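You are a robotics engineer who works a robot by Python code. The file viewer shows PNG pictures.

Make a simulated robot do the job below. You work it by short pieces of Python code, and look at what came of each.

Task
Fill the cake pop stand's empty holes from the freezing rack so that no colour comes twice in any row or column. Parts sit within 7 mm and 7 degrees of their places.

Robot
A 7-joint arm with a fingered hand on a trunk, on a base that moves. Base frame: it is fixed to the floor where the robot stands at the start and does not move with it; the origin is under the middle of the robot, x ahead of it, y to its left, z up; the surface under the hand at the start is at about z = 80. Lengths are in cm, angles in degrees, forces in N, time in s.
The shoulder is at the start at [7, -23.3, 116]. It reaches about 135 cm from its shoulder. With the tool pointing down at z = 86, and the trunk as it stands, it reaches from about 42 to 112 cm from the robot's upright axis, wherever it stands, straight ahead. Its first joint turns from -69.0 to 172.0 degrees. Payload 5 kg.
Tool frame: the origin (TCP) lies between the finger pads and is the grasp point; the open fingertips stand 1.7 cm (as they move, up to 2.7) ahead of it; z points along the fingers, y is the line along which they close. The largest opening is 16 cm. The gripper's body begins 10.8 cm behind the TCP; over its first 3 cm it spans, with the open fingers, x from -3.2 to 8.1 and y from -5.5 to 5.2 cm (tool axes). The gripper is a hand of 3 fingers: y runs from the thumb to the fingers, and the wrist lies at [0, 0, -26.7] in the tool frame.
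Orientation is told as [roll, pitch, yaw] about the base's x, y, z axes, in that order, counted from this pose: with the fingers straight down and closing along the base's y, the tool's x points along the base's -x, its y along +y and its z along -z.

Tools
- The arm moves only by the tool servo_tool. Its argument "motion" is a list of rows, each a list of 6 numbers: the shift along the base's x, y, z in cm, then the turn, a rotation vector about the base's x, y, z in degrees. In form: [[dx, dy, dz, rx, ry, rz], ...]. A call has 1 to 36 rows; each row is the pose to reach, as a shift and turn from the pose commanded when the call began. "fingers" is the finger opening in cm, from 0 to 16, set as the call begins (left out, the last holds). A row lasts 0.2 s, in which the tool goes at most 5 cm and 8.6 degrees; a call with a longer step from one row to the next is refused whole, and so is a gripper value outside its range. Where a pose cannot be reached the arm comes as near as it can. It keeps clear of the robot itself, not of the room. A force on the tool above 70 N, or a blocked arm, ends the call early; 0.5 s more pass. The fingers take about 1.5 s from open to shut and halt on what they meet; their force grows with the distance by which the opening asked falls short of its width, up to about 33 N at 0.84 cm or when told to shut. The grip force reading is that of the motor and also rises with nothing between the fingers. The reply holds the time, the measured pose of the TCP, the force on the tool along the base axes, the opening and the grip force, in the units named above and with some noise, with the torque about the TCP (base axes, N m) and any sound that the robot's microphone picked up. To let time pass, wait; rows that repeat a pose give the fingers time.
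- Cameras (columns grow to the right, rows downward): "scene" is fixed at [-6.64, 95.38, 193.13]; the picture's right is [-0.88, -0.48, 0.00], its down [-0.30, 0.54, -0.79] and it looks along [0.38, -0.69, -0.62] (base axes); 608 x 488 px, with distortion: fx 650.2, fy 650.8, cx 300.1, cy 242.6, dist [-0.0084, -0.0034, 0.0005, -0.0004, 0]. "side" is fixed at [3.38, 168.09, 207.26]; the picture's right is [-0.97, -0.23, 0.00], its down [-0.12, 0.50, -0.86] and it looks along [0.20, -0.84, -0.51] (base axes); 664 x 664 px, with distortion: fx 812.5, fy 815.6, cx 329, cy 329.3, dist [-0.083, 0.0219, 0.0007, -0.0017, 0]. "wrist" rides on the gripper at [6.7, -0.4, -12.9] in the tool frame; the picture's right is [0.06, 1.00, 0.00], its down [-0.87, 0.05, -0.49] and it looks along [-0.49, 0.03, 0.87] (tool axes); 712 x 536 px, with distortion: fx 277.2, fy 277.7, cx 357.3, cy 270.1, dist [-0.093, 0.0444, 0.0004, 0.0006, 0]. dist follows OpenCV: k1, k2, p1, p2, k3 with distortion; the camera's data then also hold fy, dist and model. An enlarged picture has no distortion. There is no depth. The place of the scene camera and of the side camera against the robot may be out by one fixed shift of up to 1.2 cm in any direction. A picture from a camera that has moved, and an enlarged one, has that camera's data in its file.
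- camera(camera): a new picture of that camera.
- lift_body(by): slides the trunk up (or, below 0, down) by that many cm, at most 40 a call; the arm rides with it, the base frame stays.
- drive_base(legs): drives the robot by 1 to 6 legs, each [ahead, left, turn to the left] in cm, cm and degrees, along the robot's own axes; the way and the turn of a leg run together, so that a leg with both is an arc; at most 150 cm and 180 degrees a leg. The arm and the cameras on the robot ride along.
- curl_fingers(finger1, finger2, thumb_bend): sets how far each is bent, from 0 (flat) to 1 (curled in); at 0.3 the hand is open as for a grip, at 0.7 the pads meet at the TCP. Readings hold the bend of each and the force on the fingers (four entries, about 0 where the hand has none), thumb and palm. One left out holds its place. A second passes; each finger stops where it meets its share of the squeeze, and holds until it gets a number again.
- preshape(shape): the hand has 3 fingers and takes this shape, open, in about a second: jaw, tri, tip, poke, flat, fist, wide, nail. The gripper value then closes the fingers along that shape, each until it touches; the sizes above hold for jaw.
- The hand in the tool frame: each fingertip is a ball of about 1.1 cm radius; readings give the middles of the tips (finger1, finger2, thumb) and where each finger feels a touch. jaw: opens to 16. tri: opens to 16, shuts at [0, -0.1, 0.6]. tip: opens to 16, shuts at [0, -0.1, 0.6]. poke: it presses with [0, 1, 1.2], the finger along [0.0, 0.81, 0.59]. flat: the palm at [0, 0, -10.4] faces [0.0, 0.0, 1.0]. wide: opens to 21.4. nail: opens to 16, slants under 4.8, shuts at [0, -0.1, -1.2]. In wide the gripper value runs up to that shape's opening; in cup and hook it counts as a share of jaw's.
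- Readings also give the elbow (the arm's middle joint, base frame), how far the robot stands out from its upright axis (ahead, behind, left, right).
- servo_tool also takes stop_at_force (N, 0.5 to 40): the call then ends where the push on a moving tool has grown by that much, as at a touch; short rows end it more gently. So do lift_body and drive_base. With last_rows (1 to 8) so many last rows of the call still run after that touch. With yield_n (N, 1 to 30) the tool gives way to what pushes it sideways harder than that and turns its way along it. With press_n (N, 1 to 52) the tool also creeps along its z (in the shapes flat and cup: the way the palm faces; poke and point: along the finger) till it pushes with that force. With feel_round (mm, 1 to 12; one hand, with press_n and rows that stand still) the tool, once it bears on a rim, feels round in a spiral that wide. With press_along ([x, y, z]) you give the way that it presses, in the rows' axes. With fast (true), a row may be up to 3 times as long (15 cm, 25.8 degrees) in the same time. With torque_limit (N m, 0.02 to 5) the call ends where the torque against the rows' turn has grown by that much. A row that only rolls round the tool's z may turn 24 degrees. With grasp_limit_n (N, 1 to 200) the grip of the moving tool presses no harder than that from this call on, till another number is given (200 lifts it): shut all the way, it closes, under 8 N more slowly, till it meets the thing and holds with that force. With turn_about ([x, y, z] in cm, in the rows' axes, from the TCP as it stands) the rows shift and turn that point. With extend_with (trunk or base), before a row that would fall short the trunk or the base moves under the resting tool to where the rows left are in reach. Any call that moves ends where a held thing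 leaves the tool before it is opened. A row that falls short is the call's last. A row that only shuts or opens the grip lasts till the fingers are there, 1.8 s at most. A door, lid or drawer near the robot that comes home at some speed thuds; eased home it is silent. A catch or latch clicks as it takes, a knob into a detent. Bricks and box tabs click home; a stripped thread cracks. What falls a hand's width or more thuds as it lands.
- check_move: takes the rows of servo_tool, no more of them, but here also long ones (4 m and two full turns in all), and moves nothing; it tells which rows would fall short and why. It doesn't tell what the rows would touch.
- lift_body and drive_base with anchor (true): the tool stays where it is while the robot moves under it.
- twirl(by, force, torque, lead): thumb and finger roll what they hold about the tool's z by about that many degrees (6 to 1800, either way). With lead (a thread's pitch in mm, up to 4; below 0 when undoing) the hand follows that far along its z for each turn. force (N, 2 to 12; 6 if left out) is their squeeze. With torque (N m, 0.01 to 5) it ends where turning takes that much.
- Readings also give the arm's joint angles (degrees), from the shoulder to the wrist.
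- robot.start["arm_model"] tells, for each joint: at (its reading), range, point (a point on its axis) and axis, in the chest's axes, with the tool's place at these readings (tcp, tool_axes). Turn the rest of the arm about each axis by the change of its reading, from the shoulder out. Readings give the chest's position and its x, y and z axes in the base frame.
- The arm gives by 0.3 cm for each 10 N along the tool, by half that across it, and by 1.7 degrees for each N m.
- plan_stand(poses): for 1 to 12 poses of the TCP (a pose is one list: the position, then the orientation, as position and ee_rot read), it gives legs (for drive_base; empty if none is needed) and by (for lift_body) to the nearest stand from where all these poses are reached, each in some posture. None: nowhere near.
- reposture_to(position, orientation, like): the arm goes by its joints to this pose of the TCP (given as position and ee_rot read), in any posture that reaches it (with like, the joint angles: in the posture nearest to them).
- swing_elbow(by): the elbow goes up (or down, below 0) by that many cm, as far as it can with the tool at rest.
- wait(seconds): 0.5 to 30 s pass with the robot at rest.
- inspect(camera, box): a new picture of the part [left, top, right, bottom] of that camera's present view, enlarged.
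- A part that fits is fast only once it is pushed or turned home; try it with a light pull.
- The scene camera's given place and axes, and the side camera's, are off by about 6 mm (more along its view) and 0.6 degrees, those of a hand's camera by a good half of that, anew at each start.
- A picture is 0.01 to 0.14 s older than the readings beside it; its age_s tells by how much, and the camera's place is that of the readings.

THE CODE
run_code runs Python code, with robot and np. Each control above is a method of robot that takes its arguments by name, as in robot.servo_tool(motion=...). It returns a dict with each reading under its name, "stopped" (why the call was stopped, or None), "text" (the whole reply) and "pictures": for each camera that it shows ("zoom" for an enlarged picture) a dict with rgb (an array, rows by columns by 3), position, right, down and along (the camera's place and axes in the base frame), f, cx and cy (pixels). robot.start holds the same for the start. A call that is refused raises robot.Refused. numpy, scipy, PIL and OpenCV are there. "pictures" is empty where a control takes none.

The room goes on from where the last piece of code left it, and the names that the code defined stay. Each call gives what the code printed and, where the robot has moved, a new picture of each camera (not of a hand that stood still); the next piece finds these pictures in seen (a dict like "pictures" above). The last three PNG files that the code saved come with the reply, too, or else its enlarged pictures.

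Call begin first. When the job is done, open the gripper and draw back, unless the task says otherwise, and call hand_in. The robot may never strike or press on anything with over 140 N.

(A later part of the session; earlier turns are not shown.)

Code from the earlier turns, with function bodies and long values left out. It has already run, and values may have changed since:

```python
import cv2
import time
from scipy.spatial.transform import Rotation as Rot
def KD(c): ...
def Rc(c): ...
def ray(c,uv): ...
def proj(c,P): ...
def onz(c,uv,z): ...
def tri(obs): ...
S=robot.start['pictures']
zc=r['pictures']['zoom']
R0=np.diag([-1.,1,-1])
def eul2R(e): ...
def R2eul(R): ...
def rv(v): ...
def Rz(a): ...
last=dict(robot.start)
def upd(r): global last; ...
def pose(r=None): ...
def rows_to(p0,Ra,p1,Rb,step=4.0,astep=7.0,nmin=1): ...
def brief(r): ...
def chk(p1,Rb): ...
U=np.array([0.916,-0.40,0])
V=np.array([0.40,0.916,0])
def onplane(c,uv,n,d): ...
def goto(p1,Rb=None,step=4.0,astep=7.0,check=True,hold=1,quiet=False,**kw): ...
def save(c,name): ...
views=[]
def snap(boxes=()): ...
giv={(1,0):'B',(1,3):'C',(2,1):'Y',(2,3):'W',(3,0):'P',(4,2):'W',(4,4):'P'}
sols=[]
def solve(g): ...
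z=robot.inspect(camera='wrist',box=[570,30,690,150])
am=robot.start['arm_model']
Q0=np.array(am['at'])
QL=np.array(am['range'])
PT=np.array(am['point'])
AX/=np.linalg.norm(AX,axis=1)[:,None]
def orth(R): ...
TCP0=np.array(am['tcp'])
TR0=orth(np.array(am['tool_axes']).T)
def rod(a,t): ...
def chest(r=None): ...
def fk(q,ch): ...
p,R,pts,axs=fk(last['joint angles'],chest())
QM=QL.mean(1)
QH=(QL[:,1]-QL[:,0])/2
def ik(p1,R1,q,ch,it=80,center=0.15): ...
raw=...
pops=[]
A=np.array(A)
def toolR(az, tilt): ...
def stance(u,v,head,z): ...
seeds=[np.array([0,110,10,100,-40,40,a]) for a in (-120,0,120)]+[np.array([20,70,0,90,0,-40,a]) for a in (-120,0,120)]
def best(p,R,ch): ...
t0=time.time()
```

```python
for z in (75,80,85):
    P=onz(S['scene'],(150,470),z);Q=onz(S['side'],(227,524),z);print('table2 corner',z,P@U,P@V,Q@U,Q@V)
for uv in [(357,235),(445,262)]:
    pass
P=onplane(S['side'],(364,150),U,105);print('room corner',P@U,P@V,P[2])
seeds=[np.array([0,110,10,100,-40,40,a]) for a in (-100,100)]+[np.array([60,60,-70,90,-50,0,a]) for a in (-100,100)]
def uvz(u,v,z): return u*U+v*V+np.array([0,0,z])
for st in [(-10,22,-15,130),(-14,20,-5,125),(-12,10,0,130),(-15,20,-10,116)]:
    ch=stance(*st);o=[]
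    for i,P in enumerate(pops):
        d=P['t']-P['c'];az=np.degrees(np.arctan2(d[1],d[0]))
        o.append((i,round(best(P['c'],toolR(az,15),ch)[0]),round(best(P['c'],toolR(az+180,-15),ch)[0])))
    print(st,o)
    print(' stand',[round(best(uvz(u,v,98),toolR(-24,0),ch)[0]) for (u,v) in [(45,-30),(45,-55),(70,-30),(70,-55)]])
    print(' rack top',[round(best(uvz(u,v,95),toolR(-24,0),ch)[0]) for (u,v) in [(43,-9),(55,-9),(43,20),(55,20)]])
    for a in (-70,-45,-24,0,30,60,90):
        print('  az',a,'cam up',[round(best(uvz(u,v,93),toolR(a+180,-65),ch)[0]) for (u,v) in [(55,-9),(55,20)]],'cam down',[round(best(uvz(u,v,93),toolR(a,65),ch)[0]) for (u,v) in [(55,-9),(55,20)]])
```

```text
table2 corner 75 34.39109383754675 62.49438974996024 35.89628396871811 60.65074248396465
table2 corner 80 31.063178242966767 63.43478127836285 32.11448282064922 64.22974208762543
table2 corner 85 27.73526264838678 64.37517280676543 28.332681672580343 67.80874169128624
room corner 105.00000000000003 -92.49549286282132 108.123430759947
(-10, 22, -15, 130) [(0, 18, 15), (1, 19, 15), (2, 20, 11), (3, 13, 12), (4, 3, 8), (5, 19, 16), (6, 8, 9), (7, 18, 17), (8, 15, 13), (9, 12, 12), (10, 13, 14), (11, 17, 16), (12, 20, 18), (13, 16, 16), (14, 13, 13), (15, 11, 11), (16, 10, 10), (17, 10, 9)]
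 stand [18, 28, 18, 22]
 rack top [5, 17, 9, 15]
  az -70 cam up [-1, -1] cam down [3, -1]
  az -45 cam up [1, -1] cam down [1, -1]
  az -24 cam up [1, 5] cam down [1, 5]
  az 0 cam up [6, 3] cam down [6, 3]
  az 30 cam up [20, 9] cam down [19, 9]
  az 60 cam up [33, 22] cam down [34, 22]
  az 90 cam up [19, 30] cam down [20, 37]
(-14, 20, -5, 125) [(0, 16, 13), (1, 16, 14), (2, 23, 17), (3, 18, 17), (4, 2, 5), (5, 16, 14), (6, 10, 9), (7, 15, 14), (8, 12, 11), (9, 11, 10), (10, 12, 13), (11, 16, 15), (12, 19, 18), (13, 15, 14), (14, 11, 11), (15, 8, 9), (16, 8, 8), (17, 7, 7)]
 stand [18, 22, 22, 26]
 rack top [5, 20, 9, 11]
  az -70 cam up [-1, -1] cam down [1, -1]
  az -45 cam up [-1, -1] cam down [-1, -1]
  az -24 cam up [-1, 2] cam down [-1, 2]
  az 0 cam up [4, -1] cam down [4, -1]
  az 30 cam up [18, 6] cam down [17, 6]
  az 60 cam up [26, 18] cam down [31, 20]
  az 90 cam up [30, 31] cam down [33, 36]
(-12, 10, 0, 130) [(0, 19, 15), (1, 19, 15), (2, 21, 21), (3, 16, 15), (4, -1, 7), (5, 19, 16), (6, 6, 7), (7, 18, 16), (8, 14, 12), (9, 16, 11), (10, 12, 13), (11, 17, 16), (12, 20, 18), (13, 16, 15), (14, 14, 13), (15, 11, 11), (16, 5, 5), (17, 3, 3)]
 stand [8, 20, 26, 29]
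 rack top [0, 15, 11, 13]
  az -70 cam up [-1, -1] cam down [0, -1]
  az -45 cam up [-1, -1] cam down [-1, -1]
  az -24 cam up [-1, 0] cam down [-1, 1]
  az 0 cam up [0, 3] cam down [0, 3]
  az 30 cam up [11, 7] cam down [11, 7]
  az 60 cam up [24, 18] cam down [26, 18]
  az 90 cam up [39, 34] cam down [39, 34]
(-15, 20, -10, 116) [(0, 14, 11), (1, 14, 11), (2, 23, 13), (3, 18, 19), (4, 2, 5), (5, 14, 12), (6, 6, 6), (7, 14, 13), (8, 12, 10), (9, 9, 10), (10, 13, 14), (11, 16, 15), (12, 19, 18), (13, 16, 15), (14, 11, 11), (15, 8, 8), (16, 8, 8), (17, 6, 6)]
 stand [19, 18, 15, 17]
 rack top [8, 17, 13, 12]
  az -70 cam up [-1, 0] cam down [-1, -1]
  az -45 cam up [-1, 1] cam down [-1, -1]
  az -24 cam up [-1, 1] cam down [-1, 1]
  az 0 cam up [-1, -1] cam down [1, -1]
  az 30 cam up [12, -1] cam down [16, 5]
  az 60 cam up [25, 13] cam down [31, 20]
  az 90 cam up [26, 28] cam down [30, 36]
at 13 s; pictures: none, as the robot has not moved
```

```python
r=upd(robot.lift_body(by=14));brief(r)
r=upd(robot.drive_base(legs=[[-1.5,24.5,0],[0,0,-15]]));print(r['text'])
```

```text
t 15.1 pos [48.02, -22.19, 117.91] rot [0.2, 0.2, -24.4] F [0.9, 0.0, -0.5] open 16.01 gf 0.0 stop None q [-24.7, 138.6, 47.4, 140.9, -59.0, 33.5, 115.2]
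t: 17.9
position: [39.16, -9.15, 117.9]
ee_rot: [0.2, 0.3, -39.6]
ft_force: [0.2, 0.9, 0.0]
wrist_torque: [0.01, 0.01, 0.01]
opening: 16.01
finger_force: 0.0
shape: jaw
bend: [0.3, 0.3, 0.3]
finger forces: [0.0, 0.0, 0.1, 0.0, 0.0, 0.0]
fingertips: [[1.47, 8.98, 0.54], [-1.53, 9.0, 0.56], [0.03, -9.22, 0.54]]
joint angles: [-24.8, 138.7, 47.4, 140.7, -59.0, 33.5, 115.2]
elbow: [10.0, -38.78, 168.5]
trunk travel left (down, up): [-69.0, 25.0]
robot x, y, heading: [-1.61, 24.62, -15.1]
stands out: [54.8, 28.0, 28.0, 68.7]
chest position: [-1.3, 23.99, 129.99]
chest axes: [[0.9651, -0.2617, -0.0033], [0.2617, 0.9651, 0.0038], [0.0022, -0.0045, 1.0]]
at 18 s; pictures: scene, wrist, side
```

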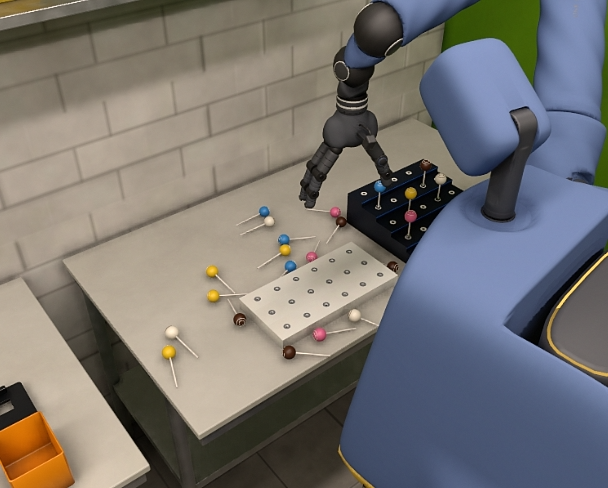

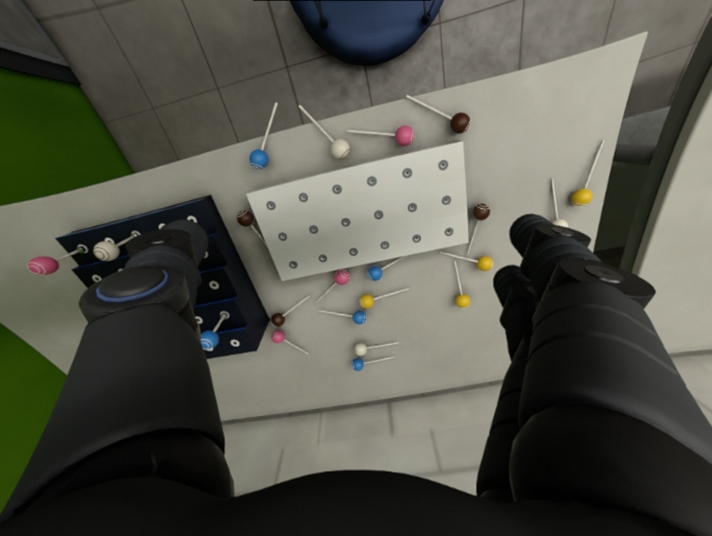

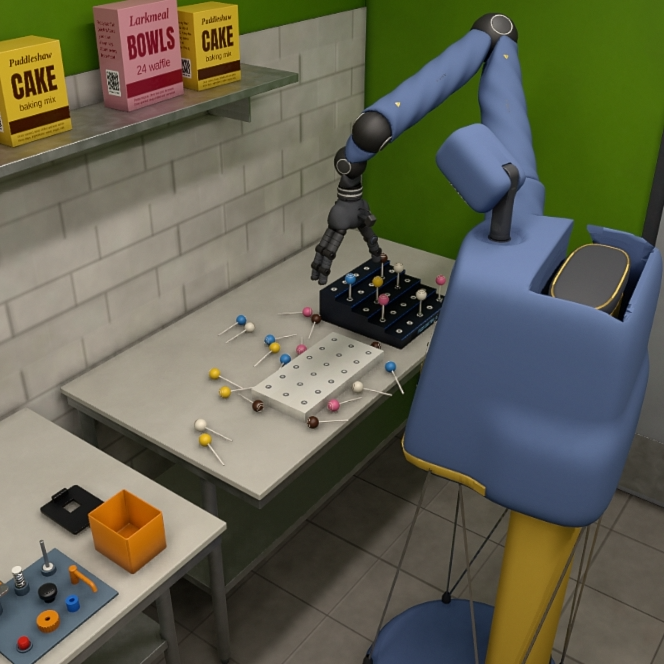

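```python
views_old=views; views=[]
def snap(boxes=()):
    r=robot.camera(camera='wrist')
    v=dict(full=r['pictures']['wrist'],pose=pose(),q=last['joint angles'],z=[robot.inspect(camera='wrist',box=list(b))['pictures']['zoom'] for b in boxes])
    views.append(v); return v
snap()
plan=[((48,5,104),-24,0),((52,14,99),10,0),((50,0,100),66,-10),((56,4,102),120,0),((50,-10,104),30,-15),((50,-40,108),-24,-10),((58,-45,107),30,0),((58,-36,107),-80,0)]
for (u,v,z),az,tl in plan:
    try:
        r=goto(uvz(u,v,z),toolR(az,tl),hold=3); print('   err',np.array(r['position'])-uvz(u,v,z),Rot.from_matrix(pose()[1]@toolR(az,tl).T).as_rotvec(degrees=True),r['elbow'])
        snap()
    except RuntimeError as e: print('skip',e)
ims=[cv2.resize(v['full']['rgb'],(475,357),interpolation=cv2.INTER_AREA) for v in views]
while len(ims)%3: ims.append(ims[0]*0)
save(np.vstack([np.hstack(ims[i:i+3]) for i in range(0,len(ims),3)]),'a.png')
```

```text
t 19.9 pos [45.87, -14.74, 104.01] rot [0.2, -0.1, -23.9] F [-0.2, -0.4, -0.8] open 16.01 gf 0.1 stop None q [-41.9, 137.6, 42.2, 134.2, -58.8, 16.1, 90.5]
   err [-0.1  -0.12  0.01] [ 0.14 -0.17  0.1 ] [19.68, -42.37, 160.14]
t 21.6 pos [53.17, -7.97, 99.13] rot [0.0, 0.2, 9.8] F [0.6, -0.4, -0.8] open 16.01 gf 0.1 stop None q [-53.6, 147.2, 48.6, 126.6, -57.3, 13.0, 61.6]
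   err [-0.06  0.01  0.13] [-0.03  0.2  -0.2 ] [30.76, -37.58, 156.65]
t 24.1 pos [46.0, -19.87, 99.77] rot [0.1, 9.8, 66.2] F [0.3, 0.2, 0.1] open 16.01 gf 0.0 stop None q [-48.0, 140.2, 41.6, 131.0, -66.6, 11.9, -2.2]
   err [ 0.2   0.13 -0.23] [0.22 0.01 0.18] [24.23, -41.75, 158.01]
t 26.4 pos [52.64, -18.72, 102.14] rot [-0.2, -0.3, 120.1] F [-0.2, -0.4, 0.3] open 16.01 gf 0.0 stop None q [-46.7, 138.4, 41.3, 123.9, -59.0, 16.7, -61.9]
   err [-0.26  0.02  0.14] [ 0.36 -0.02  0.1 ] [22.24, -42.6, 157.93]
t 30.1 pos [41.91, -29.32, 104.09] rot [0.1, 15.0, 30.1] F [-0.2, 0.3, 0.2] open 16.01 gf 0.1 stop None q [-40.5, 134.8, 33.8, 125.5, -73.0, 22.5, 18.2]
   err [ 0.11 -0.16  0.09] [0.08 0.05 0.07] [17.41, -44.34, 159.25]
t 32.5 pos [29.89, -56.69, 107.93] rot [-0.1, 10.2, -24.3] F [0.5, 0.1, -0.2] open 16.01 gf 0.0 stop None q [-11.4, 125.3, -7.8, 106.7, -69.3, 32.0, 29.6]
   err [ 0.09 -0.05 -0.07] [-0.01  0.22 -0.28] [-3.4, -46.62, 160.69]
t 35.4 pos [35.08, -64.42, 106.98] rot [0.0, -0.1, 30.0] F [-0.7, 0.0, 0.2] open 16.01 gf 0.0 stop None q [-13.8, 127.4, -12.7, 100.2, -54.3, 30.3, -24.5]
   err [-0.05  0.   -0.02] [ 0.05 -0.09 -0.  ] [-1.77, -46.13, 161.62]
t 39.3 pos [38.68, -56.13, 106.95] rot [0.1, 0.2, -80.0] F [0.4, -0.9, -0.2] open 16.01 gf 0.0 stop None q [-16.2, 118.0, 6.0, 106.0, -70.6, 22.2, 90.4]
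   err [-0.05  0.05 -0.05] [ 0.21 -0.06 -0.  ] [-2.89, -50.39, 154.46]
at 39 s; pictures: scene, wrist, side, a.png
```

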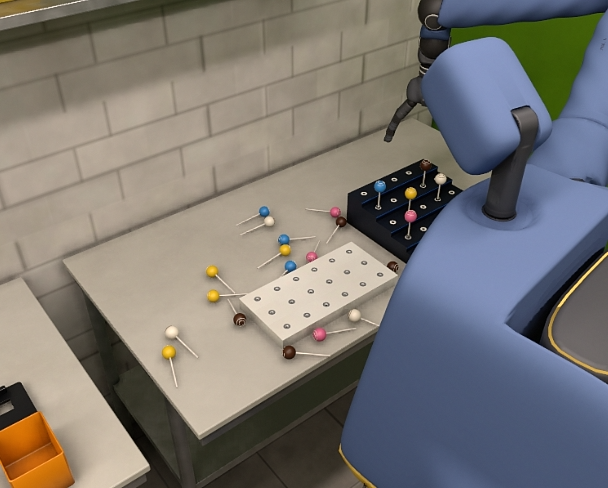

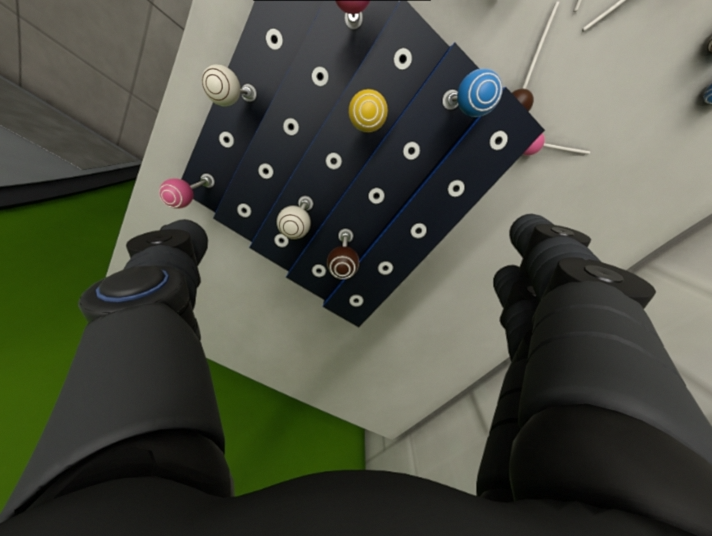

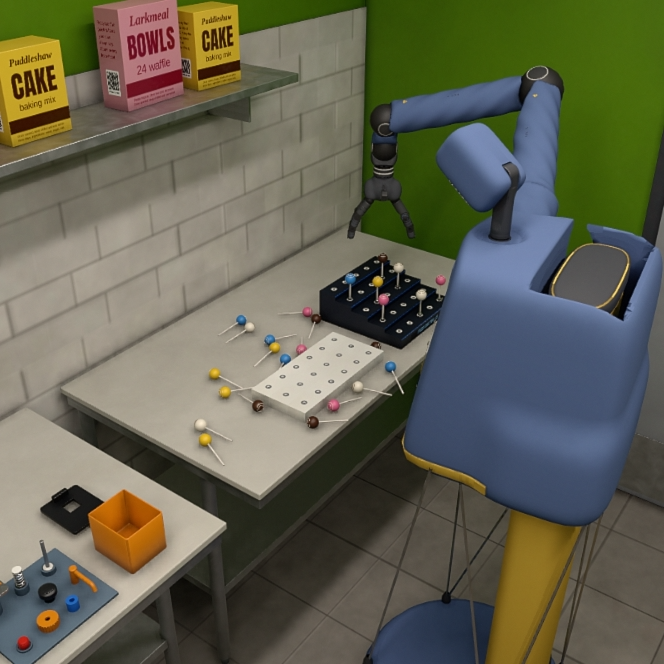

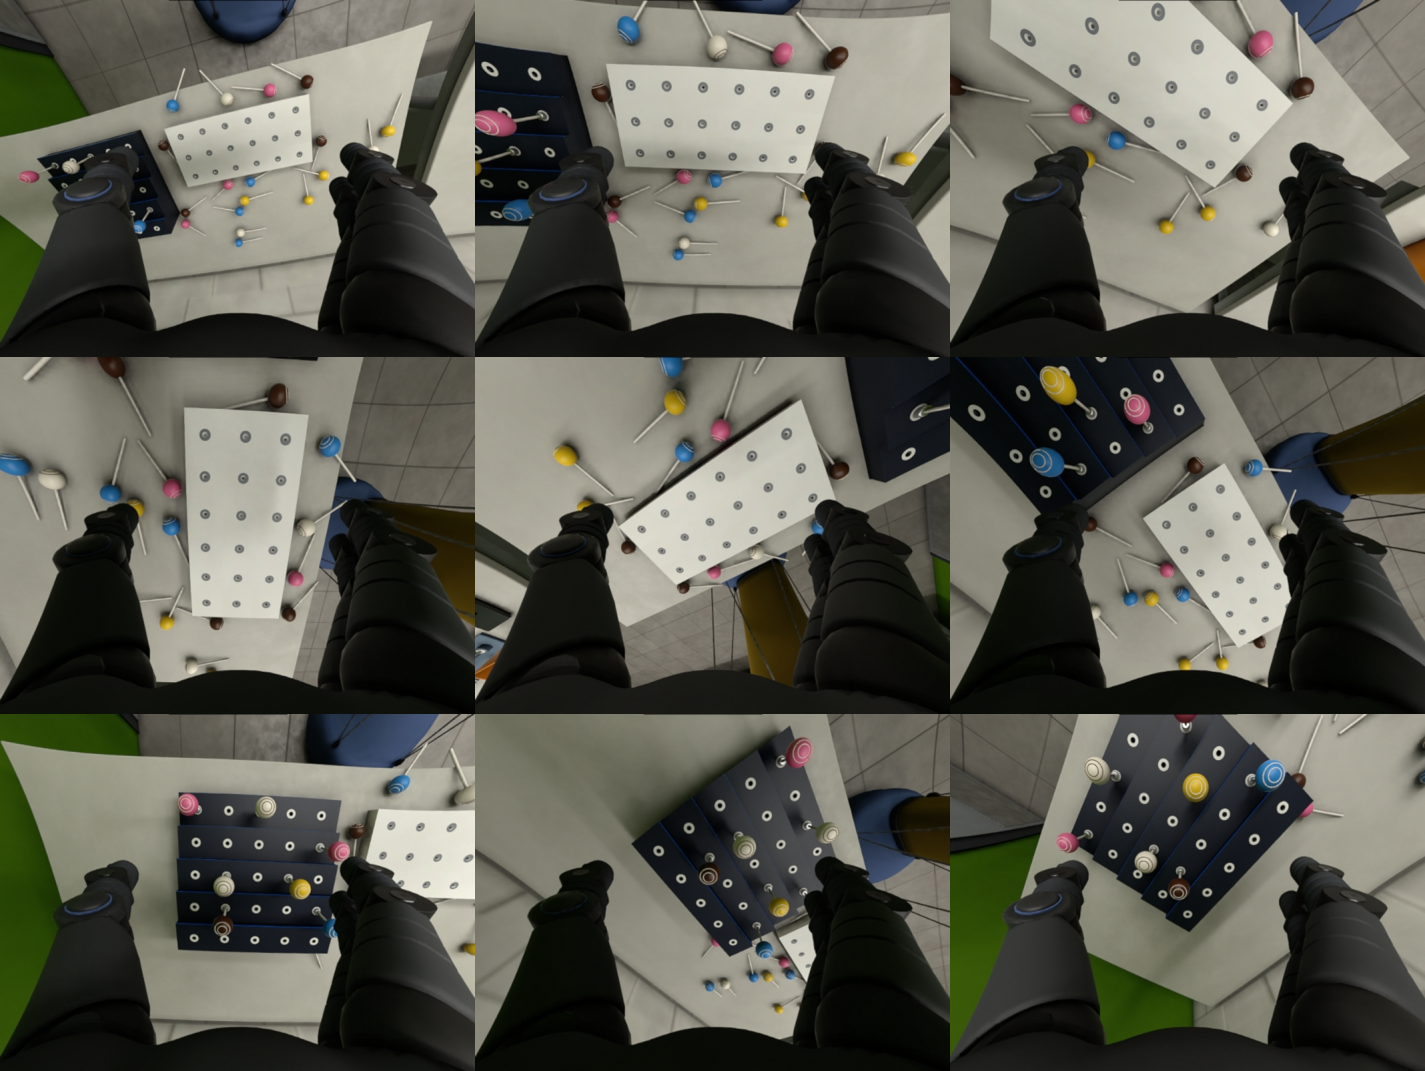

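```python
from scipy.optimize import least_squares
from scipy.ndimage import map_coordinates, gaussian_filter
F=[v['full'] for v in views]
print(tri([(F[1],(232,127)),(F[3],(427,123))]),tri([(F[1],(247,229)),(F[3],(307,117))]),tri([(F[1],(475,238)),(F[3],(309,369))]),tri([(F[1],(493,141)),(F[3],(399,372))]))
Fo=views_old[1]['full']
print('stand',tri([(Fo,(457,268)),(F[8],(499,140))]),tri([(Fo,(269,261)),(F[8],(356,301))]),tri([(Fo,(266,99)),(F[8],(244,210))]),tri([(Fo,(321,38)),(F[8],(226,139))]))
# nominal hand-eye from the data
for v in views[:3]:
    p,R=v['pose'];c=v['full']
    print(R.T@(c['position']-p),(Rc(c)@R).round(4).tolist())
```

```text
(array([ 35.57, -26.21,  81.97]), [0.023264969677747542, 0.023264969677746807]) (array([ 47.13, -31.02,  82.01]), [0.010660445703222771, 0.010660445703241195]) (array([59.25, -2.26, 82.23]), [0.15390615670910288, 0.15390615670908062]) (array([47.33,  1.08, 84.03]), [0.3032547912547958, 0.30325479125479987])
stand (array([ 52.41, -47.87,  88.08]), [0.05904589139976482, 0.059045891399781315]) (array([ 42.15, -71.1 ,  89.08]), [0.04637330367717452, 0.046373303677155676]) (array([ 24.79, -63.82,  83.7 ]), [0.06984058433715569, 0.06984058433714721]) (array([ 21.44, -55.49,  82.11]), [0.025040827754996914, 0.02504082775499404])
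[  6.64  -0.62 -12.97] [[0.0647, 0.9979, 0.0009], [-0.8679, 0.0567, -0.4935], [-0.4925, 0.0311, 0.8697]]
[  6.57  -0.43 -12.87] [[0.0631, 0.998, -0.0006], [-0.8683, 0.0546, -0.493], [-0.492, 0.0317, 0.8701]]
[  6.81  -0.34 -12.8 ] [[0.061, 0.998, 0.0003], [-0.8696, 0.0534, -0.491], [-0.4901, 0.0296, 0.8711]]
at 39 s; pictures: none, as the robot has not moved
```

```python
def gray(c):
    if '_g' not in c: c['_g']=c['rgb'].astype(float).mean(2)
    return c['_g']
def samp(c,P,img=None):
    uv=proj(c,P.reshape(-1,3));g=gray(c) if img is None else img
    return map_coordinates(g,[uv[:,1],uv[:,0]],order=1,cval=np.nan).reshape(P.shape[:-1])
def ringfit(c,P,sign,search=1.5,r0=0.88,minfrac=0.8):
    # sign +1: bright ring on dark; -1: dark ring on bright. returns centre on plane z=P[2], radius, quality
    P=np.array(P,float)
    if (P-c['position'])@c['along']<3: return None
    uv=proj(c,P);h,w=c['rgb'].shape[:2]
    dd=(P-c['position']);dd/=np.linalg.norm(dd)
    if not(0<uv[0]<w and 0<uv[1]<h) or ray(c,uv)@dd<0.9999: return None
    s=0.04
    if search>0:
        n=int((search+1.3)/s);g=np.arange(-n,n+1)*s;X,Y=np.meshgrid(g,g)
        I=samp(c,P+np.stack([X,Y,0*X],-1));I=np.nan_to_num(I,nan=np.nanmean(I)).astype(np.float32)
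        m=int(1.3/s);g2=np.arange(-m,m+1)*s;rr=np.hypot(*np.meshgrid(g2,g2))
        T=(sign*((rr<r0)&(rr>0.42))).astype(np.float32)
        M=cv2.matchTemplate(I,T,cv2.TM_CCOEFF_NORMED);j,i=np.unravel_index(M.argmax(),M.shape)
        if M.max()<0.45: return None
        P=P+[(i-(n-m))*s,(j-(n-m))*s,0]
    th=np.linspace(0,2*np.pi,72,endpoint=False);D=np.stack([np.cos(th),np.sin(th),0*th],-1)
    rs=np.arange(r0-0.25,r0+0.33,0.01)
    for it in range(2):
        I=samp(c,P+D[:,None]*rs[None,:,None])*sign
        a=np.median(I[:,:8],1);b=np.median(I[:,-8:],1)
        ok=np.isfinite(I).all(1)
        if ok.sum()<72*minfrac*0.9: return None
        A0,B0=np.median(a[ok]),np.median(b[ok]);con=A0-B0
        if con<15: return None
        ok&=(abs(a-A0)<0.3*con)&(abs(b-B0)<0.3*con)
        if ok.mean()<minfrac: return None
        re=rs[0]+np.clip((I[ok]-b[ok,None])/(a-b)[ok,None],0,1).sum(1)*0.01
        A=np.c_[D[ok,:2],np.ones(ok.sum())];k=np.ones(len(re),bool)
        for _ in range(3):
            x=np.linalg.lstsq(A[k],re[k],rcond=None)[0];e=re-A@x;k=abs(e)<max(0.012,2.5*np.median(abs(e))*1.48)
        P=P+[x[0],x[1],0]
    return P,x[2],float(e[k].std()),float(ok.mean())
def rackH(x,i,j): # i: 0 far..2 near ; j: 0 right..5 left
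    return np.array([x[0],x[1],x[2]])+Rz(x[3])@np.array([-i*x[4],j*x[5],0])
def standH(x,i,j):
    return np.array([x[0],x[1],x[2]])+Rz(x[3])@np.array([-i*x[4],-j*x[5],0])+[0,0,-i*x[6]]
xr=np.array([47.13,-31.02,82.1,-22.8,6.25,6.25]);xs=np.array([52.41,-47.87,88.5,-23.8,6.3,6.3,1.6])
def detect(cams,search):
    obs=[]
    for k,c in enumerate(cams):
        for i in range(3):
            for j in range(6):
                f=ringfit(c,rackH(xr,i,j),-1,search)
                if f and f[2]<0.04: obs.append((k,'r',i,j,proj(c,f[0]),f[1]))
        for i in range(5):
            for j in range(5):
                if (i,j) in giv: continue
                f=ringfit(c,standH(xs,i,j),1,search)
                if f and f[2]<0.04: obs.append((k,'s',i,j,proj(c,f[0]),f[1]))
    return obs
def corr(c,h):
    R=Rc(c).T; c2=dict(c); R2=R@rv(h[3:6])
    c2['position']=np.array(c['position'])+R@h[:3];c2['right'],c2['down'],c2['along']=R2.T
    return c2
HE=np.zeros(6)
def BA(cams,obs,free=0):
    def res(x):
        cs=[corr(c,x[:6]+(x[19+6*k:25+6*k] if free else 0)) for k,c in enumerate(cams)];o=[]
        for k in range(len(cams)):
            ob=[b for b in obs if b[0]==k]
            if not ob: continue
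            P=np.array([rackH(x[6:12],b[2],b[3]) if b[1]=='r' else standH(x[12:19],b[2],b[3]) for b in ob])
            o.append((proj(cs[k],P)-np.array([b[4] for b in ob])).ravel())
        if free: o.append((x[19:].reshape(-1,6)/np.array([.1,.1,.1,.2,.2,.2])*0.1).ravel())
        return np.concatenate(o)
    x0=np.r_[HE,xr,xs,np.zeros(6*len(cams) if free else 0)]
    s=least_squares(res,x0,loss='soft_l1',f_scale=0.3)
    return s.x,s.fun
obs=detect(F,1.5);print(len(obs),[sum(b[0]==k for b in obs) for k in range(len(F))],np.median([b[5] for b in obs]))
x,f=BA(F,obs);print(x[:6],x[6:12],x[12:19],np.sqrt(np.mean(f**2)),np.median(abs(f)))
HE,xr,xs=x[:6],x[6:12],x[12:19]
obs=detect([corr(c,HE) for c in F],1.0);print(len(obs),np.median([b[5] for b in obs]))
x,f=BA(F,obs);print(x[:6],x[6:12],x[12:19],np.sqrt(np.mean(f**2)),np.median(abs(f)))
x2,f=BA(F,obs,1);print(x2[:6],x2[6:12],x2[12:19],np.sqrt(np.mean(f**2)),np.median(abs(f)));print(x2[19:].reshape(-1,6))
```

```text
155 [18, 18, 15, 18, 18, 17, 18, 16, 17] 0.8718497788170547
[-0.06  0.55  0.41  0.35  0.12 -0.2 ] [ 47.2  -30.28  83.6  -22.8    5.96   5.95] [ 51.23 -48.43  90.34 -22.81   5.96   5.96   1.58] 0.33487582021647716 0.17931041589156393
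183 0.8396155839949091
[ 0.    0.49  0.46  0.35 -0.01  0.03] [ 47.13 -30.33  83.4  -23.05   5.98   5.98] [ 51.35 -48.47  90.17 -23.11   5.99   5.99   1.6 ] 0.5099393249857092 0.21020268189145952
[ 0.07  0.3   0.7   0.27 -0.1   0.03] [ 47.09 -30.36  83.06 -23.08   5.99   6.  ] [ 51.34 -48.46  89.85 -23.09   6.     5.99   1.6 ] 0.03542358740660474 0.021752144576566934
[[ 0.03 -0.04  0.04  0.02  0.06  0.13]
 [ 0.   -0.04 -0.08  0.11 -0.07  0.06]
 [-0.    0.08 -0.03 -0.02 -0.01 -0.05]
 [-0.02  0.01 -0.1  -0.08  0.09 -0.01]
 [ 0.04 -0.07  0.07 -0.07  0.02 -0.05]
 [ 0.03 -0.    0.07 -0.05  0.   -0.06]
 [-0.01  0.01 -0.04 -0.   -0.02 -0.05]
 [-0.02  0.    0.11  0.04 -0.06  0.01]
 [-0.05  0.05 -0.05  0.05 -0.01  0.03]]
at 39 s; pictures: none, as the robot has not moved
```

```python
HE,xr,xs=x2[:6],x2[6:12],x2[12:19]
r=goto(uvz(58,10,106),toolR(-24,0),hold=2)
def fing(w,n=3,**kw):
    r=upd(robot.servo_tool(motion=[[0]*6]*n,fingers=w,**kw));return r
def zoom_at(cam,P,half):
    c=S[cam];uv=proj(c,P);d=(np.array(P)-c['position'])@c['along'];h=half*c['f']/d
    return robot.inspect(camera=cam,box=[int(uv[0]-h),int(uv[1]-h),int(uv[0]+h),int(uv[1]+h)])['pictures']['zoom']
r=goto(uvz(58,10,106),toolR(70,0),hold=2)
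ims=[];ims2=[]
for sh in ['jaw','tri','tip']:
    upd(robot.preshape(shape=sh))
    for w in (6,4.5,3.4):
        r=fing(w,6);print(sh,w,r['opening'],r['fingertips'],r['bend'])
    ims.append(cv2.resize(zoom_at('side',pose()[0]+[0,0,7],13)['rgb'],(475,475)))
    ims2.append(cv2.resize(robot.camera(camera='wrist')['pictures']['wrist']['rgb'],(475,357)))
save(np.vstack([np.hstack(ims),np.hstack(ims2)]),'a.png')
```

```text
t 42.9 pos [57.09, -13.99, 106.11] rot [-0.2, 0.2, -23.8] F [0.4, -1.0, 0.4] open 16.01 gf 0.1 stop None q [-46.9, 144.7, 46.1, 119.7, -60.0, 21.9, 85.6]
t 46.2 pos [57.31, -14.12, 105.78] rot [0.3, -0.4, 69.9] F [0.5, -0.1, 0.1] open 16.01 gf 0.1 stop None q [-47.4, 144.0, 46.5, 119.7, -60.1, 21.7, -8.6]
jaw 6 5.84 [[1.49, 3.94, 0.67], [-1.5, 3.99, 0.71], [0.07, -4.23, 0.53]] [0.55, 0.55, 0.55]
jaw 4.5 4.47 [[1.48, 3.32, 0.58], [-1.53, 3.27, 0.58], [-0.02, -3.41, 0.44]] [0.59, 0.59, 0.59]
jaw 3.4 3.36 [[1.5, 2.81, 0.74], [-1.5, 2.81, 0.7], [0.0, -2.83, 0.55]] [0.61, 0.61, 0.61]
tri 6 5.94 [[1.56, 3.97, 0.63], [-1.46, 4.05, 0.6], [0.0, -4.2, 0.54]] [0.55, 0.55, 0.55]
tri 4.5 4.54 [[1.53, 3.36, 0.58], [-1.56, 3.3, 0.56], [0.0, -3.39, 0.53]] [0.59, 0.59, 0.59]
tri 3.4 3.3 [[1.52, 2.72, 0.61], [-1.53, 2.67, 0.62], [-0.05, -2.92, 0.46]] [0.62, 0.62, 0.61]
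tip 6 6.0 [[1.43, 3.96, 0.69], [-1.49, 3.97, 0.78], [-0.03, -4.16, 0.51]] [0.55, 0.55, 0.55]
tip 4.5 4.49 [[1.49, 3.26, 0.55], [-1.52, 3.22, 0.55], [0.03, -3.33, 0.48]] [0.59, 0.59, 0.59]
tip 3.4 3.4 [[1.45, 2.7, 0.68], [-1.44, 2.66, 0.67], [0.0, -2.84, 0.43]] [0.62, 0.62, 0.61]
at 70 s; pictures: scene, wrist, side, a.png
```

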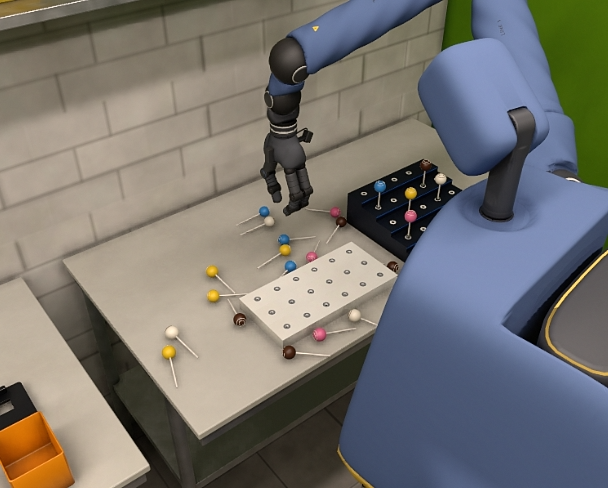

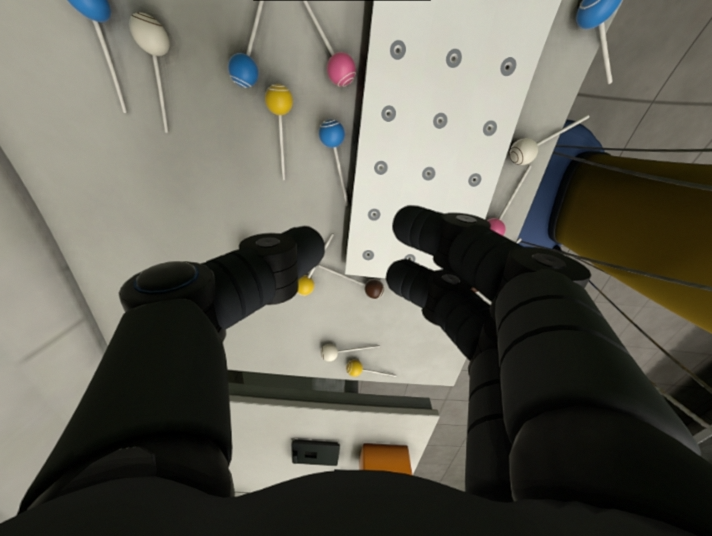

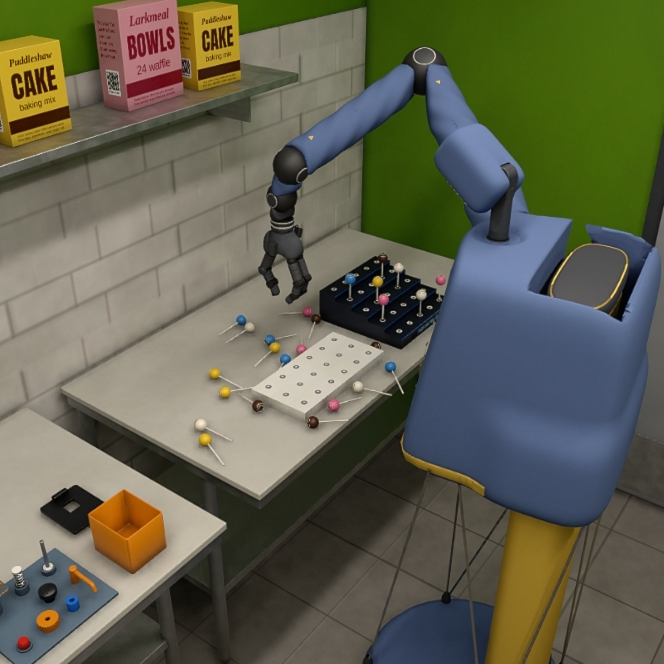

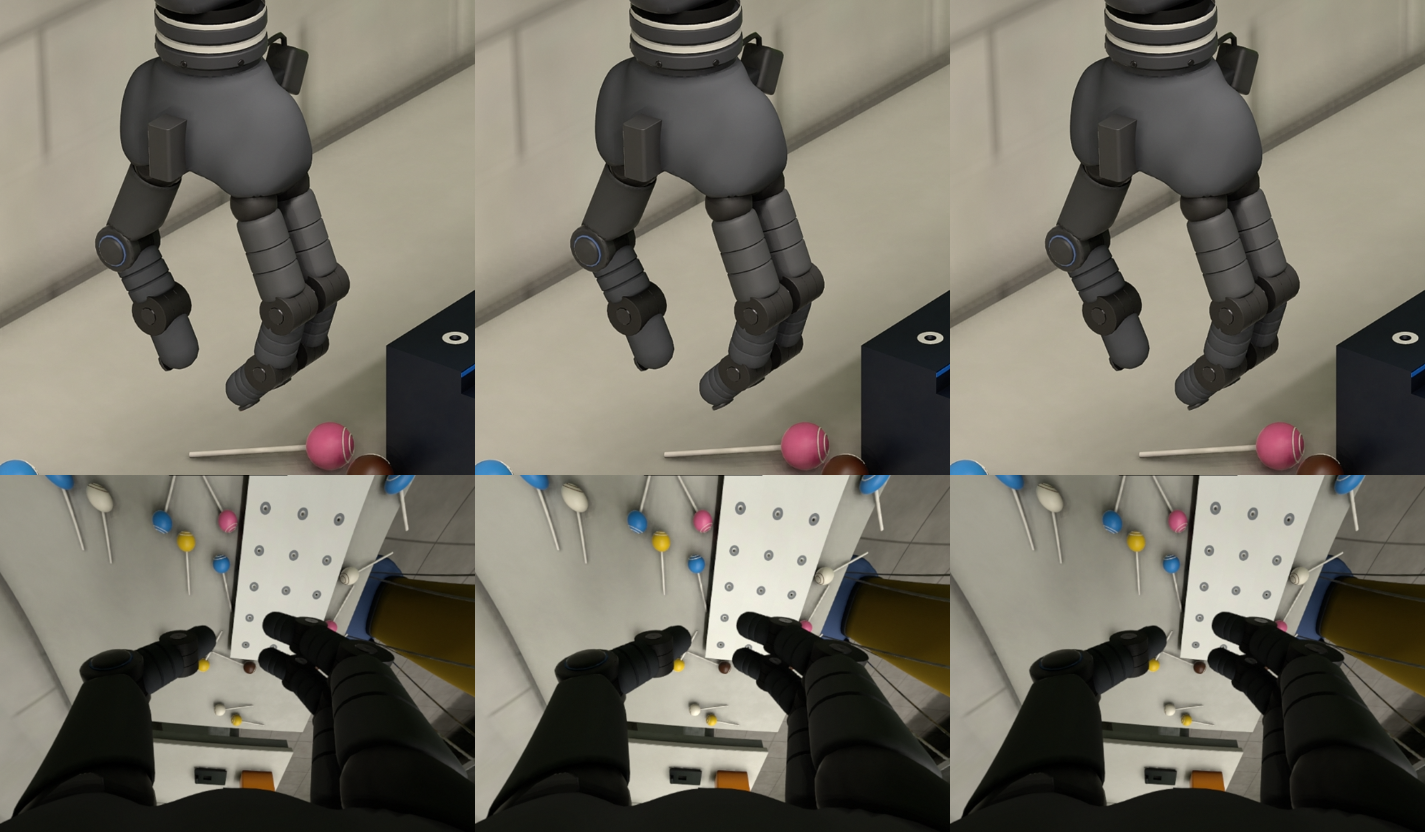

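```python
def unit(v): v=np.array(v,float);return v/np.linalg.norm(v)
def perp(d):
    a=np.cross(d,[0,0,1.]) if abs(d[2])<0.9 else np.cross(d,[1.,0,0]);a=unit(a);return a,np.cross(d,a)
def samp3(c,P):
    uv=proj(c,P.reshape(-1,3))
    if '_c' not in c: c['_c']=c['rgb'].astype(np.float32)
    return np.stack([map_coordinates(c['_c'][...,k],[uv[:,1],uv[:,0]],order=1,cval=np.nan) for k in range(3)],-1).reshape(P.shape[:-1]+(3,))
def visible(c,P,m=3):
    d=unit(np.array(P)-c['position'])
    if d@c['along']<0.2: return False
    uv=proj(c,np.array(P,float));h,w=c['rgb'].shape[:2]
    return m<uv[0]<w-m and m<uv[1]<h-m and ray(c,uv)@d>0.9999
from scipy.ndimage import gaussian_filter1d
def ballfit(c,P,R=1.7,search=0.8,rtol=0.15):
    # returns unit ray, angular radius, inlier share, rms(cm)
    if not visible(c,P): return None
    o=np.array(c['position']);D=np.linalg.norm(P-o);d=unit(P-o);rad=R/np.sqrt(1-(R/D)**2)
    s=0.03;a,b=perp(d);n=int((rad+search+rtol+0.3)/s);g=np.arange(-n,n+1)*s;X,Y=np.meshgrid(g,g)
    I=samp3(c,o+d*D+X[...,None]*a+Y[...,None]*b);I=np.sqrt(np.nan_to_num(I,nan=100.)+8).astype(np.float32)
    I=cv2.GaussianBlur(I,(0,0),1.2);gx=cv2.Sobel(I,cv2.CV_32F,1,0);gy=cv2.Sobel(I,cv2.CV_32F,0,1)
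    th=np.linspace(0,2*np.pi,90,endpoint=False);cs,sn=np.cos(th),np.sin(th);m=int(search/s);bst=(-1,)
    for rr in np.arange(rad-rtol,rad+rtol+1e-6,s):
        acc=np.zeros((2*m+1,2*m+1),np.float32)
        for c_,s_ in zip(cs,sn):
            i=n+int(round(rr*c_/s));j=n+int(round(rr*s_/s));sl=np.s_[j-m:j+m+1,i-m:i+m+1]
            acc+=np.sqrt(np.linalg.norm(gx[sl]*c_+gy[sl]*s_,axis=2))
        j,i=np.unravel_index(acc.argmax(),acc.shape)
        if acc.max()>bst[0]: bst=(acc.max(),(i-m)*s,(j-m)*s,rr)
    d=unit(d*D+bst[1]*a+bst[2]*b);rad=bst[3];px=D/c['f']
    for it in range(2):
        a,b=perp(d);w=max(0.12,1.6*px);rs=rad+np.arange(-w-0.08,w+0.08,0.005);Dd=cs[:,None]*a+sn[:,None]*b
        I=samp3(c,o+d*D+Dd[:,None]*rs[None,:,None]);ok=np.isfinite(I).all((1,2))
        G=np.linalg.norm(gaussian_filter1d(np.nan_to_num(I),max(3,0.6*px/0.005),axis=1,order=1),axis=2)[:,16:-16]
        k=G.argmax(1);re=rs[16:-16][k];ok&=(k>0)&(k<G.shape[1]-1)
        if ok.sum()<25: return None
        A=np.c_[cs,sn,np.ones(90)];k=ok.copy()
        for _ in range(6):
            x=np.linalg.lstsq(A[k],re[k],rcond=None)[0];e=re-A@x;k=ok&(abs(e)<max(0.012,0.2*px,2.0*np.median(abs(e[k]))*1.48))
        d=unit(d*D+x[0]*a+x[1]*b);rad=x[2]
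    return d,np.arctan(rad/D),k.mean(),e[k].std()
def trir(ods):
    A=np.zeros((3,3));b=np.zeros(3)
    for o,d in ods:
        M=np.eye(3)-np.outer(d,d);A+=M;b+=M@o
    P=np.linalg.solve(A,b);return P,np.array([np.linalg.norm(np.cross(P-o,d)) for o,d in ods])
FC=[corr(c,HE+x2[19+6*k:25+6*k]) for k,c in enumerate(F)]
def multiball(P,cams,search=1.2):
    fs=[(c,ballfit(c,P,search=search)) for c in cams];fs=[(c,f) for c,f in fs if f and f[2]>0.55 and f[3]<0.05]
    while len(fs)>=2:
        Q,e=trir([(c['position'],f[0]) for c,f in fs])
        if e.max()<0.08 or len(fs)==2: return Q,np.median([np.linalg.norm(Q-c['position'])*np.sin(f[1]) for c,f in fs]),len(fs),e.max()
        fs.pop(e.argmax())
    return None
t0=time.time()
for i,P in enumerate(pops):
    m=multiball(P['c'],FC);print(i,P['col'],P['c'],m)
    P['m']=m
for k in giv:
    m=multiball(standH(xs,*k)+[0,0,7.2],FC);print(k,None if m is None else (m[0]-standH(xs,*k),m[1:]))
print(time.time()-t0)
c=corr(robot.camera(camera='wrist')['pictures']['wrist'],HE);p,R=pose()
for nm,uv,xx in [('th d',(266,242),1.3),('th m',(160,277),1.5),('f d',(466,218),2.7),('f m',(543,258),2.9),('thtip',(304,246),0),('f1tip',(415,226),1.5),('f2tip',(406,277),-1.5)]:
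    print(nm,R.T@(onplane(c,uv,R[:,0],p@R[:,0]+xx)-p))
```

```text
0 B [ 78.2 -37.9  81.7] (array([ 77.99, -37.47,  81.42]), np.float64(1.5531868617797437), 2, np.float64(0.025006055780588458))
1 W [ 74.37 -34.33  81.7 ] (array([ 74.19, -33.73,  81.5 ]), np.float64(1.430047543855291), 3, np.float64(0.04194028819588873))
2 P [ 59.46 -47.55  81.7 ] None
3 C [ 56.   -44.08  81.7 ] (array([ 55.95, -43.73,  81.16]), np.float64(1.5263289600928371), 3, np.float64(0.05301011164517279))
4 B [ 66.53 -28.72  81.7 ] (array([ 66.09, -28.31,  81.44]), np.float64(1.543729736107192), 3, np.float64(0.02190807185528138))
5 Y [ 63.53 -24.57  81.7 ] (array([ 63.49, -24.45,  81.45]), np.float64(1.556241806290517), 2, np.float64(0.0018009083398517459))
6 P [ 56.04 -25.74  81.7 ] (array([ 55.61, -25.12,  81.36]), np.float64(1.5909309741668822), 3, np.float64(0.025795909409643762))
7 B [ 59.15 -19.55  81.7 ] (array([ 58.77, -19.15,  81.44]), np.float64(1.5465822668970568), 6, np.float64(0.06215511005081698))
8 Y [76.21 -7.93 81.7 ] (array([75.96, -7.44, 81.32]), np.float64(1.5451893373995984), 3, np.float64(0.05195173824828956))
9 Y [70.51 -0.14 81.7 ] (array([70.09,  0.12, 81.52]), np.float64(1.540239422496051), 3, np.float64(0.011998940172008955))
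10 C [60.03  3.74 81.7 ] (array([59.71,  4.11, 81.4 ]), np.float64(1.50472620550269), 3, np.float64(0.024717532912182087))
11 W [71.75 15.02 81.7 ] None
12 Y [68.61 20.42 81.7 ] (array([68.23, 20.82, 81.27]), np.float64(1.5428005333830093), 2, np.float64(0.007710753765812252))
13 C [44.48  7.24 81.7 ] (array([44.09,  7.5 , 81.55]), np.float64(1.5097075590771833), 3, np.float64(0.010629029609244722))
14 P [40.9  -1.09 81.7 ] (array([40.53, -0.64, 80.94]), np.float64(1.5085934054881798), 2, np.float64(0.041006606653978456))
15 W [ 36.29 -10.77  81.7 ] (array([ 36.06, -10.41,  81.18]), np.float64(1.5106398812503705), 2, np.float64(0.02094050703956579))
16 B [ 29.29 -22.86  81.7 ] (array([ 29.11, -22.39,  81.46]), np.float64(1.5522714476021113), 5, np.float64(0.028544252835070474))
17 C [ 35.01 -32.26  81.7 ] (array([ 34.95, -31.85,  81.25]), np.float64(1.5238658852103537), 3, np.float64(0.037597525385506335))
(1, 0) (array([ 0.01, -0.01,  7.  ]), (np.float64(1.611088143906667), 4, np.float64(0.04224188707461553)))
(1, 3) (array([-0.  ,  0.02,  7.06]), (np.float64(1.628942608301925), 3, np.float64(0.029571646164339438)))
(2, 1) (array([-0.  ,  0.01,  7.05]), (np.float64(1.6053704103934885), 4, np.float64(0.026741852794111037)))
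(2, 3) (array([0.01, 0.02, 7.05]), (np.float64(1.6062286405464445), 3, np.float64(0.007719018951980513)))
(3, 0) (array([0.01, 0.04, 7.01]), (np.float64(1.6033931256702867), 3, np.float64(0.009585224989615738)))
(4, 2) (array([0.02, 0.01, 6.94]), (np.float64(1.5788155097256267), 4, np.float64(0.05547911559602584)))
(4, 4) (array([0.03, 0.01, 6.93]), (np.float64(1.5572897599945137), 3, np.float64(0.023317890039255253)))
44.888019323349
th d [ 1.3  -3.7  -1.79]
th m [ 1.5  -6.06 -5.3 ]
f d [ 2.7   4.76 -1.19]
f m [ 2.9   5.68 -5.28]
thtip [ 0.   -2.57  0.84]
f1tip [1.5  3.09 0.76]
f2tip [-1.5   3.07  0.77]
at 70 s; pictures: none, as the robot has not moved
```

```python
upd(robot.preshape(shape='jaw'))
allv=views+views_old
tt=np.array([v['pose'][1].T@(v['full']['position']-v['pose'][0]) for v in allv]);print(tt.mean(0),tt.std(0))
RR=Rot.from_matrix([v['pose'][1].T@orth(Rc(v['full']).T) for v in allv]);print((RR*RR.mean().inv()).as_rotvec(degrees=True).std(0))
T_t=tt.mean(0);T_R=RR.mean().as_matrix()
def wcam():
    return robot.camera(camera='wrist')['pictures']['wrist']
def cpose(c=None):
    c=c or wcam()
    R=orth(Rc(c).T)@T_R.T
    return np.array(c['position'])-R@T_t,R
def goto(p1,Rb=None,step=4.0,astep=7.0,check=True,hold=1,quiet=False,nmin=1,**kw):
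    p0,Ra=cpose()
    if Rb is None: Rb=Ra
    rows=rows_to(p0,Ra,np.array(p1,float),Rb,step,astep,nmin)
    assert len(rows)+hold<=36,len(rows)
    if check:
        t=robot.check_move(motion=rows)['text']
        if not t.startswith('every row'): raise RuntimeError(t)
    t0=time.time()
    r=upd(robot.servo_tool(motion=rows+[rows[-1]]*hold,**kw))
    if not quiet: brief(r)
    if r['stopped'] and 'stop_at_force' not in kw: raise RuntimeError(r['text'])
    return r
def err(p,R):
    a,b=cpose();return a-p,Rot.from_matrix(b@R.T).as_rotvec(degrees=True)
tg=uvz(72,36,92);r=goto(tg,toolR(60,0),hold=2,fingers=3.2);print(err(tg,toolR(60,0)),r['pictures'].keys())
tg=uvz(72,36,83.0);r=goto(tg,toolR(60,0),step=2,hold=2);print(err(tg,toolR(60,0)))
r=goto(uvz(72,36,80.8),toolR(60,0),step=0.1,hold=0,stop_at_force=2);print(r['text']);print(cpose()[0])
r=upd(robot.wait(seconds=0.5));print(r['ft_force'],r['fingertips'],cpose()[0])
r=goto(uvz(72,36,90),toolR(60,0),step=2,hold=2)
```

```text
[  6.71  -0.4  -12.88] [0.09 0.09 0.07]
[0.06 0.08 0.07]
Traceback (most recent call last):
  File "code15", line 27, in <module>
    tg=uvz(72,36,92);r=goto(tg,toolR(60,0),hold=2,fingers=3.2);print(err(tg,toolR(60,0)),r['pictures'].keys())
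                       ~~~~^^^^^^^^^^^^^^^^^^^^^^^^^^^^^^^^^^^
  File "code15", line 19, in goto
    if not t.startswith('every row'): raise RuntimeError(t)
                                      ^^^^^^^^^^^^^^^^^^^^^
RuntimeError: would fall short: row 4, 5, 6, 7, 8, 9 (row 4: joint 1, 2 at its end (1 is at the shoulder); short by 3.9 cm and 1.0 degrees; another posture of the arm reaches the last pose; with extend_with the robot looks for a place from which the rows are in reach)
fingertips at the last pose, as now bent (base frame): [[72.0, 7.4, 91.3], [73.5, 10.0, 91.3], [88.2, -0.3, 91.5]]
at 70 s; pictures: scene, wrist, side
```

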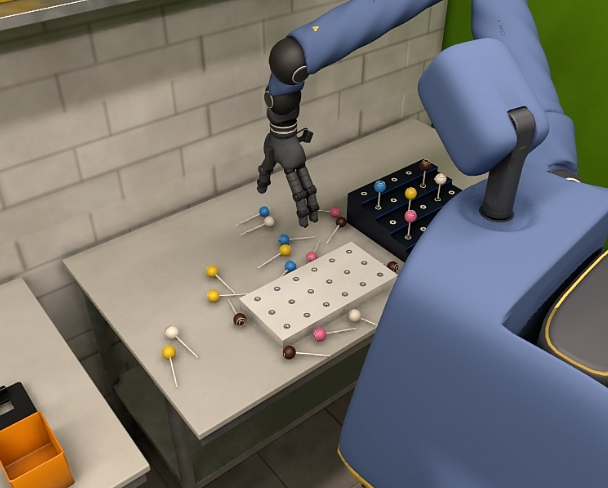

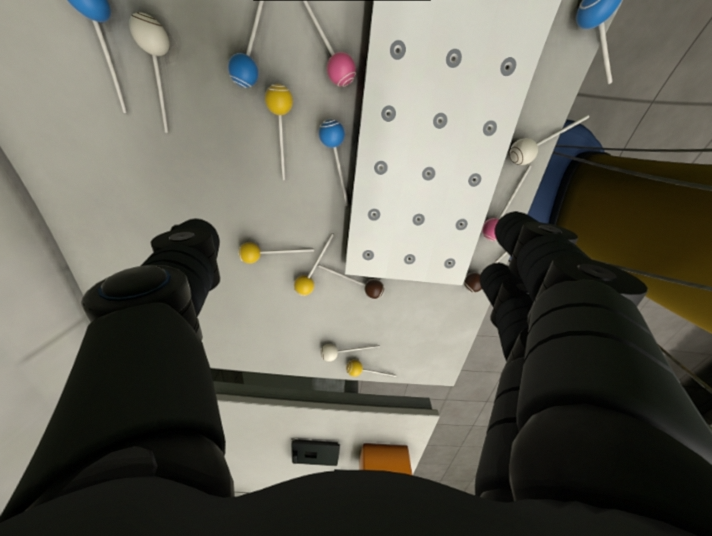

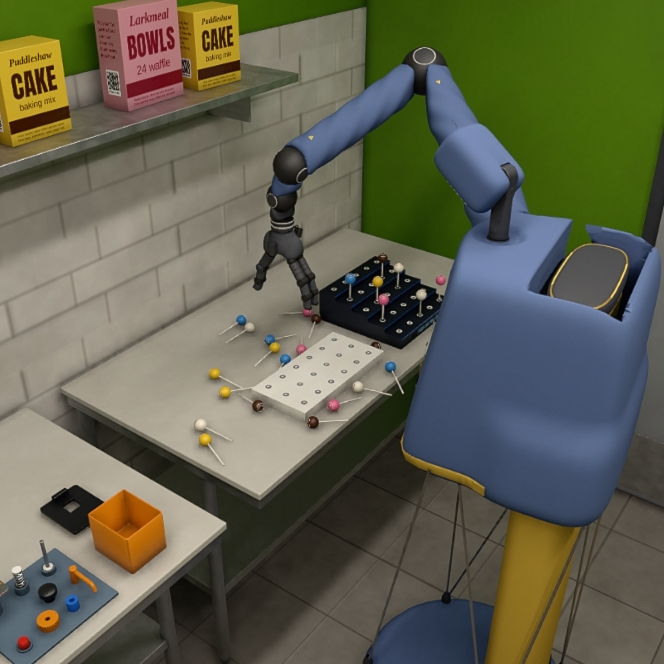

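```python
ch=chest()
tg=uvz(54,8,110);Rg=toolR(60,0)
for s in ([90,40,-100,100,-50,0,-20],[60,60,-70,100,-50,0,-20]):
    q,n,m=ik(tg,Rg,s,ch);print(q,n,m,fk(q,ch)[2][3])
fing(5,6)
r=goto(tg,Rg)
try:
    r=upd(robot.reposture_to(position=list(map(float,tg)),orientation=list(map(float,R2eul(Rg))),like=list(map(float,q))));print(r['text'])
except robot.Refused as e: print('refused',e)
```

```text
[ 127.81   44.64 -118.61  124.    -74.76   21.15    0.43] 2.2782195211662694e-14 9.235249726031896 [ 22.96 -44.47 154.5 ]
[ 127.81   44.64 -118.61  124.    -74.76   21.15    0.43] 1.9647100583212723e-14 9.235249722134299 [ 22.96 -44.47 154.5 ]
t 75.0 pos [52.74, -14.29, 110.08] rot [-0.3, 0.0, 59.8] F [0.1, 0.0, -0.3] open 5.19 gf 0.2 stop None q [-42.5, 140.7, 48.0, 125.1, -63.3, 23.5, 3.2]
refused it found no way there; nothing moved
at 75 s; pictures: scene, wrist, side
```

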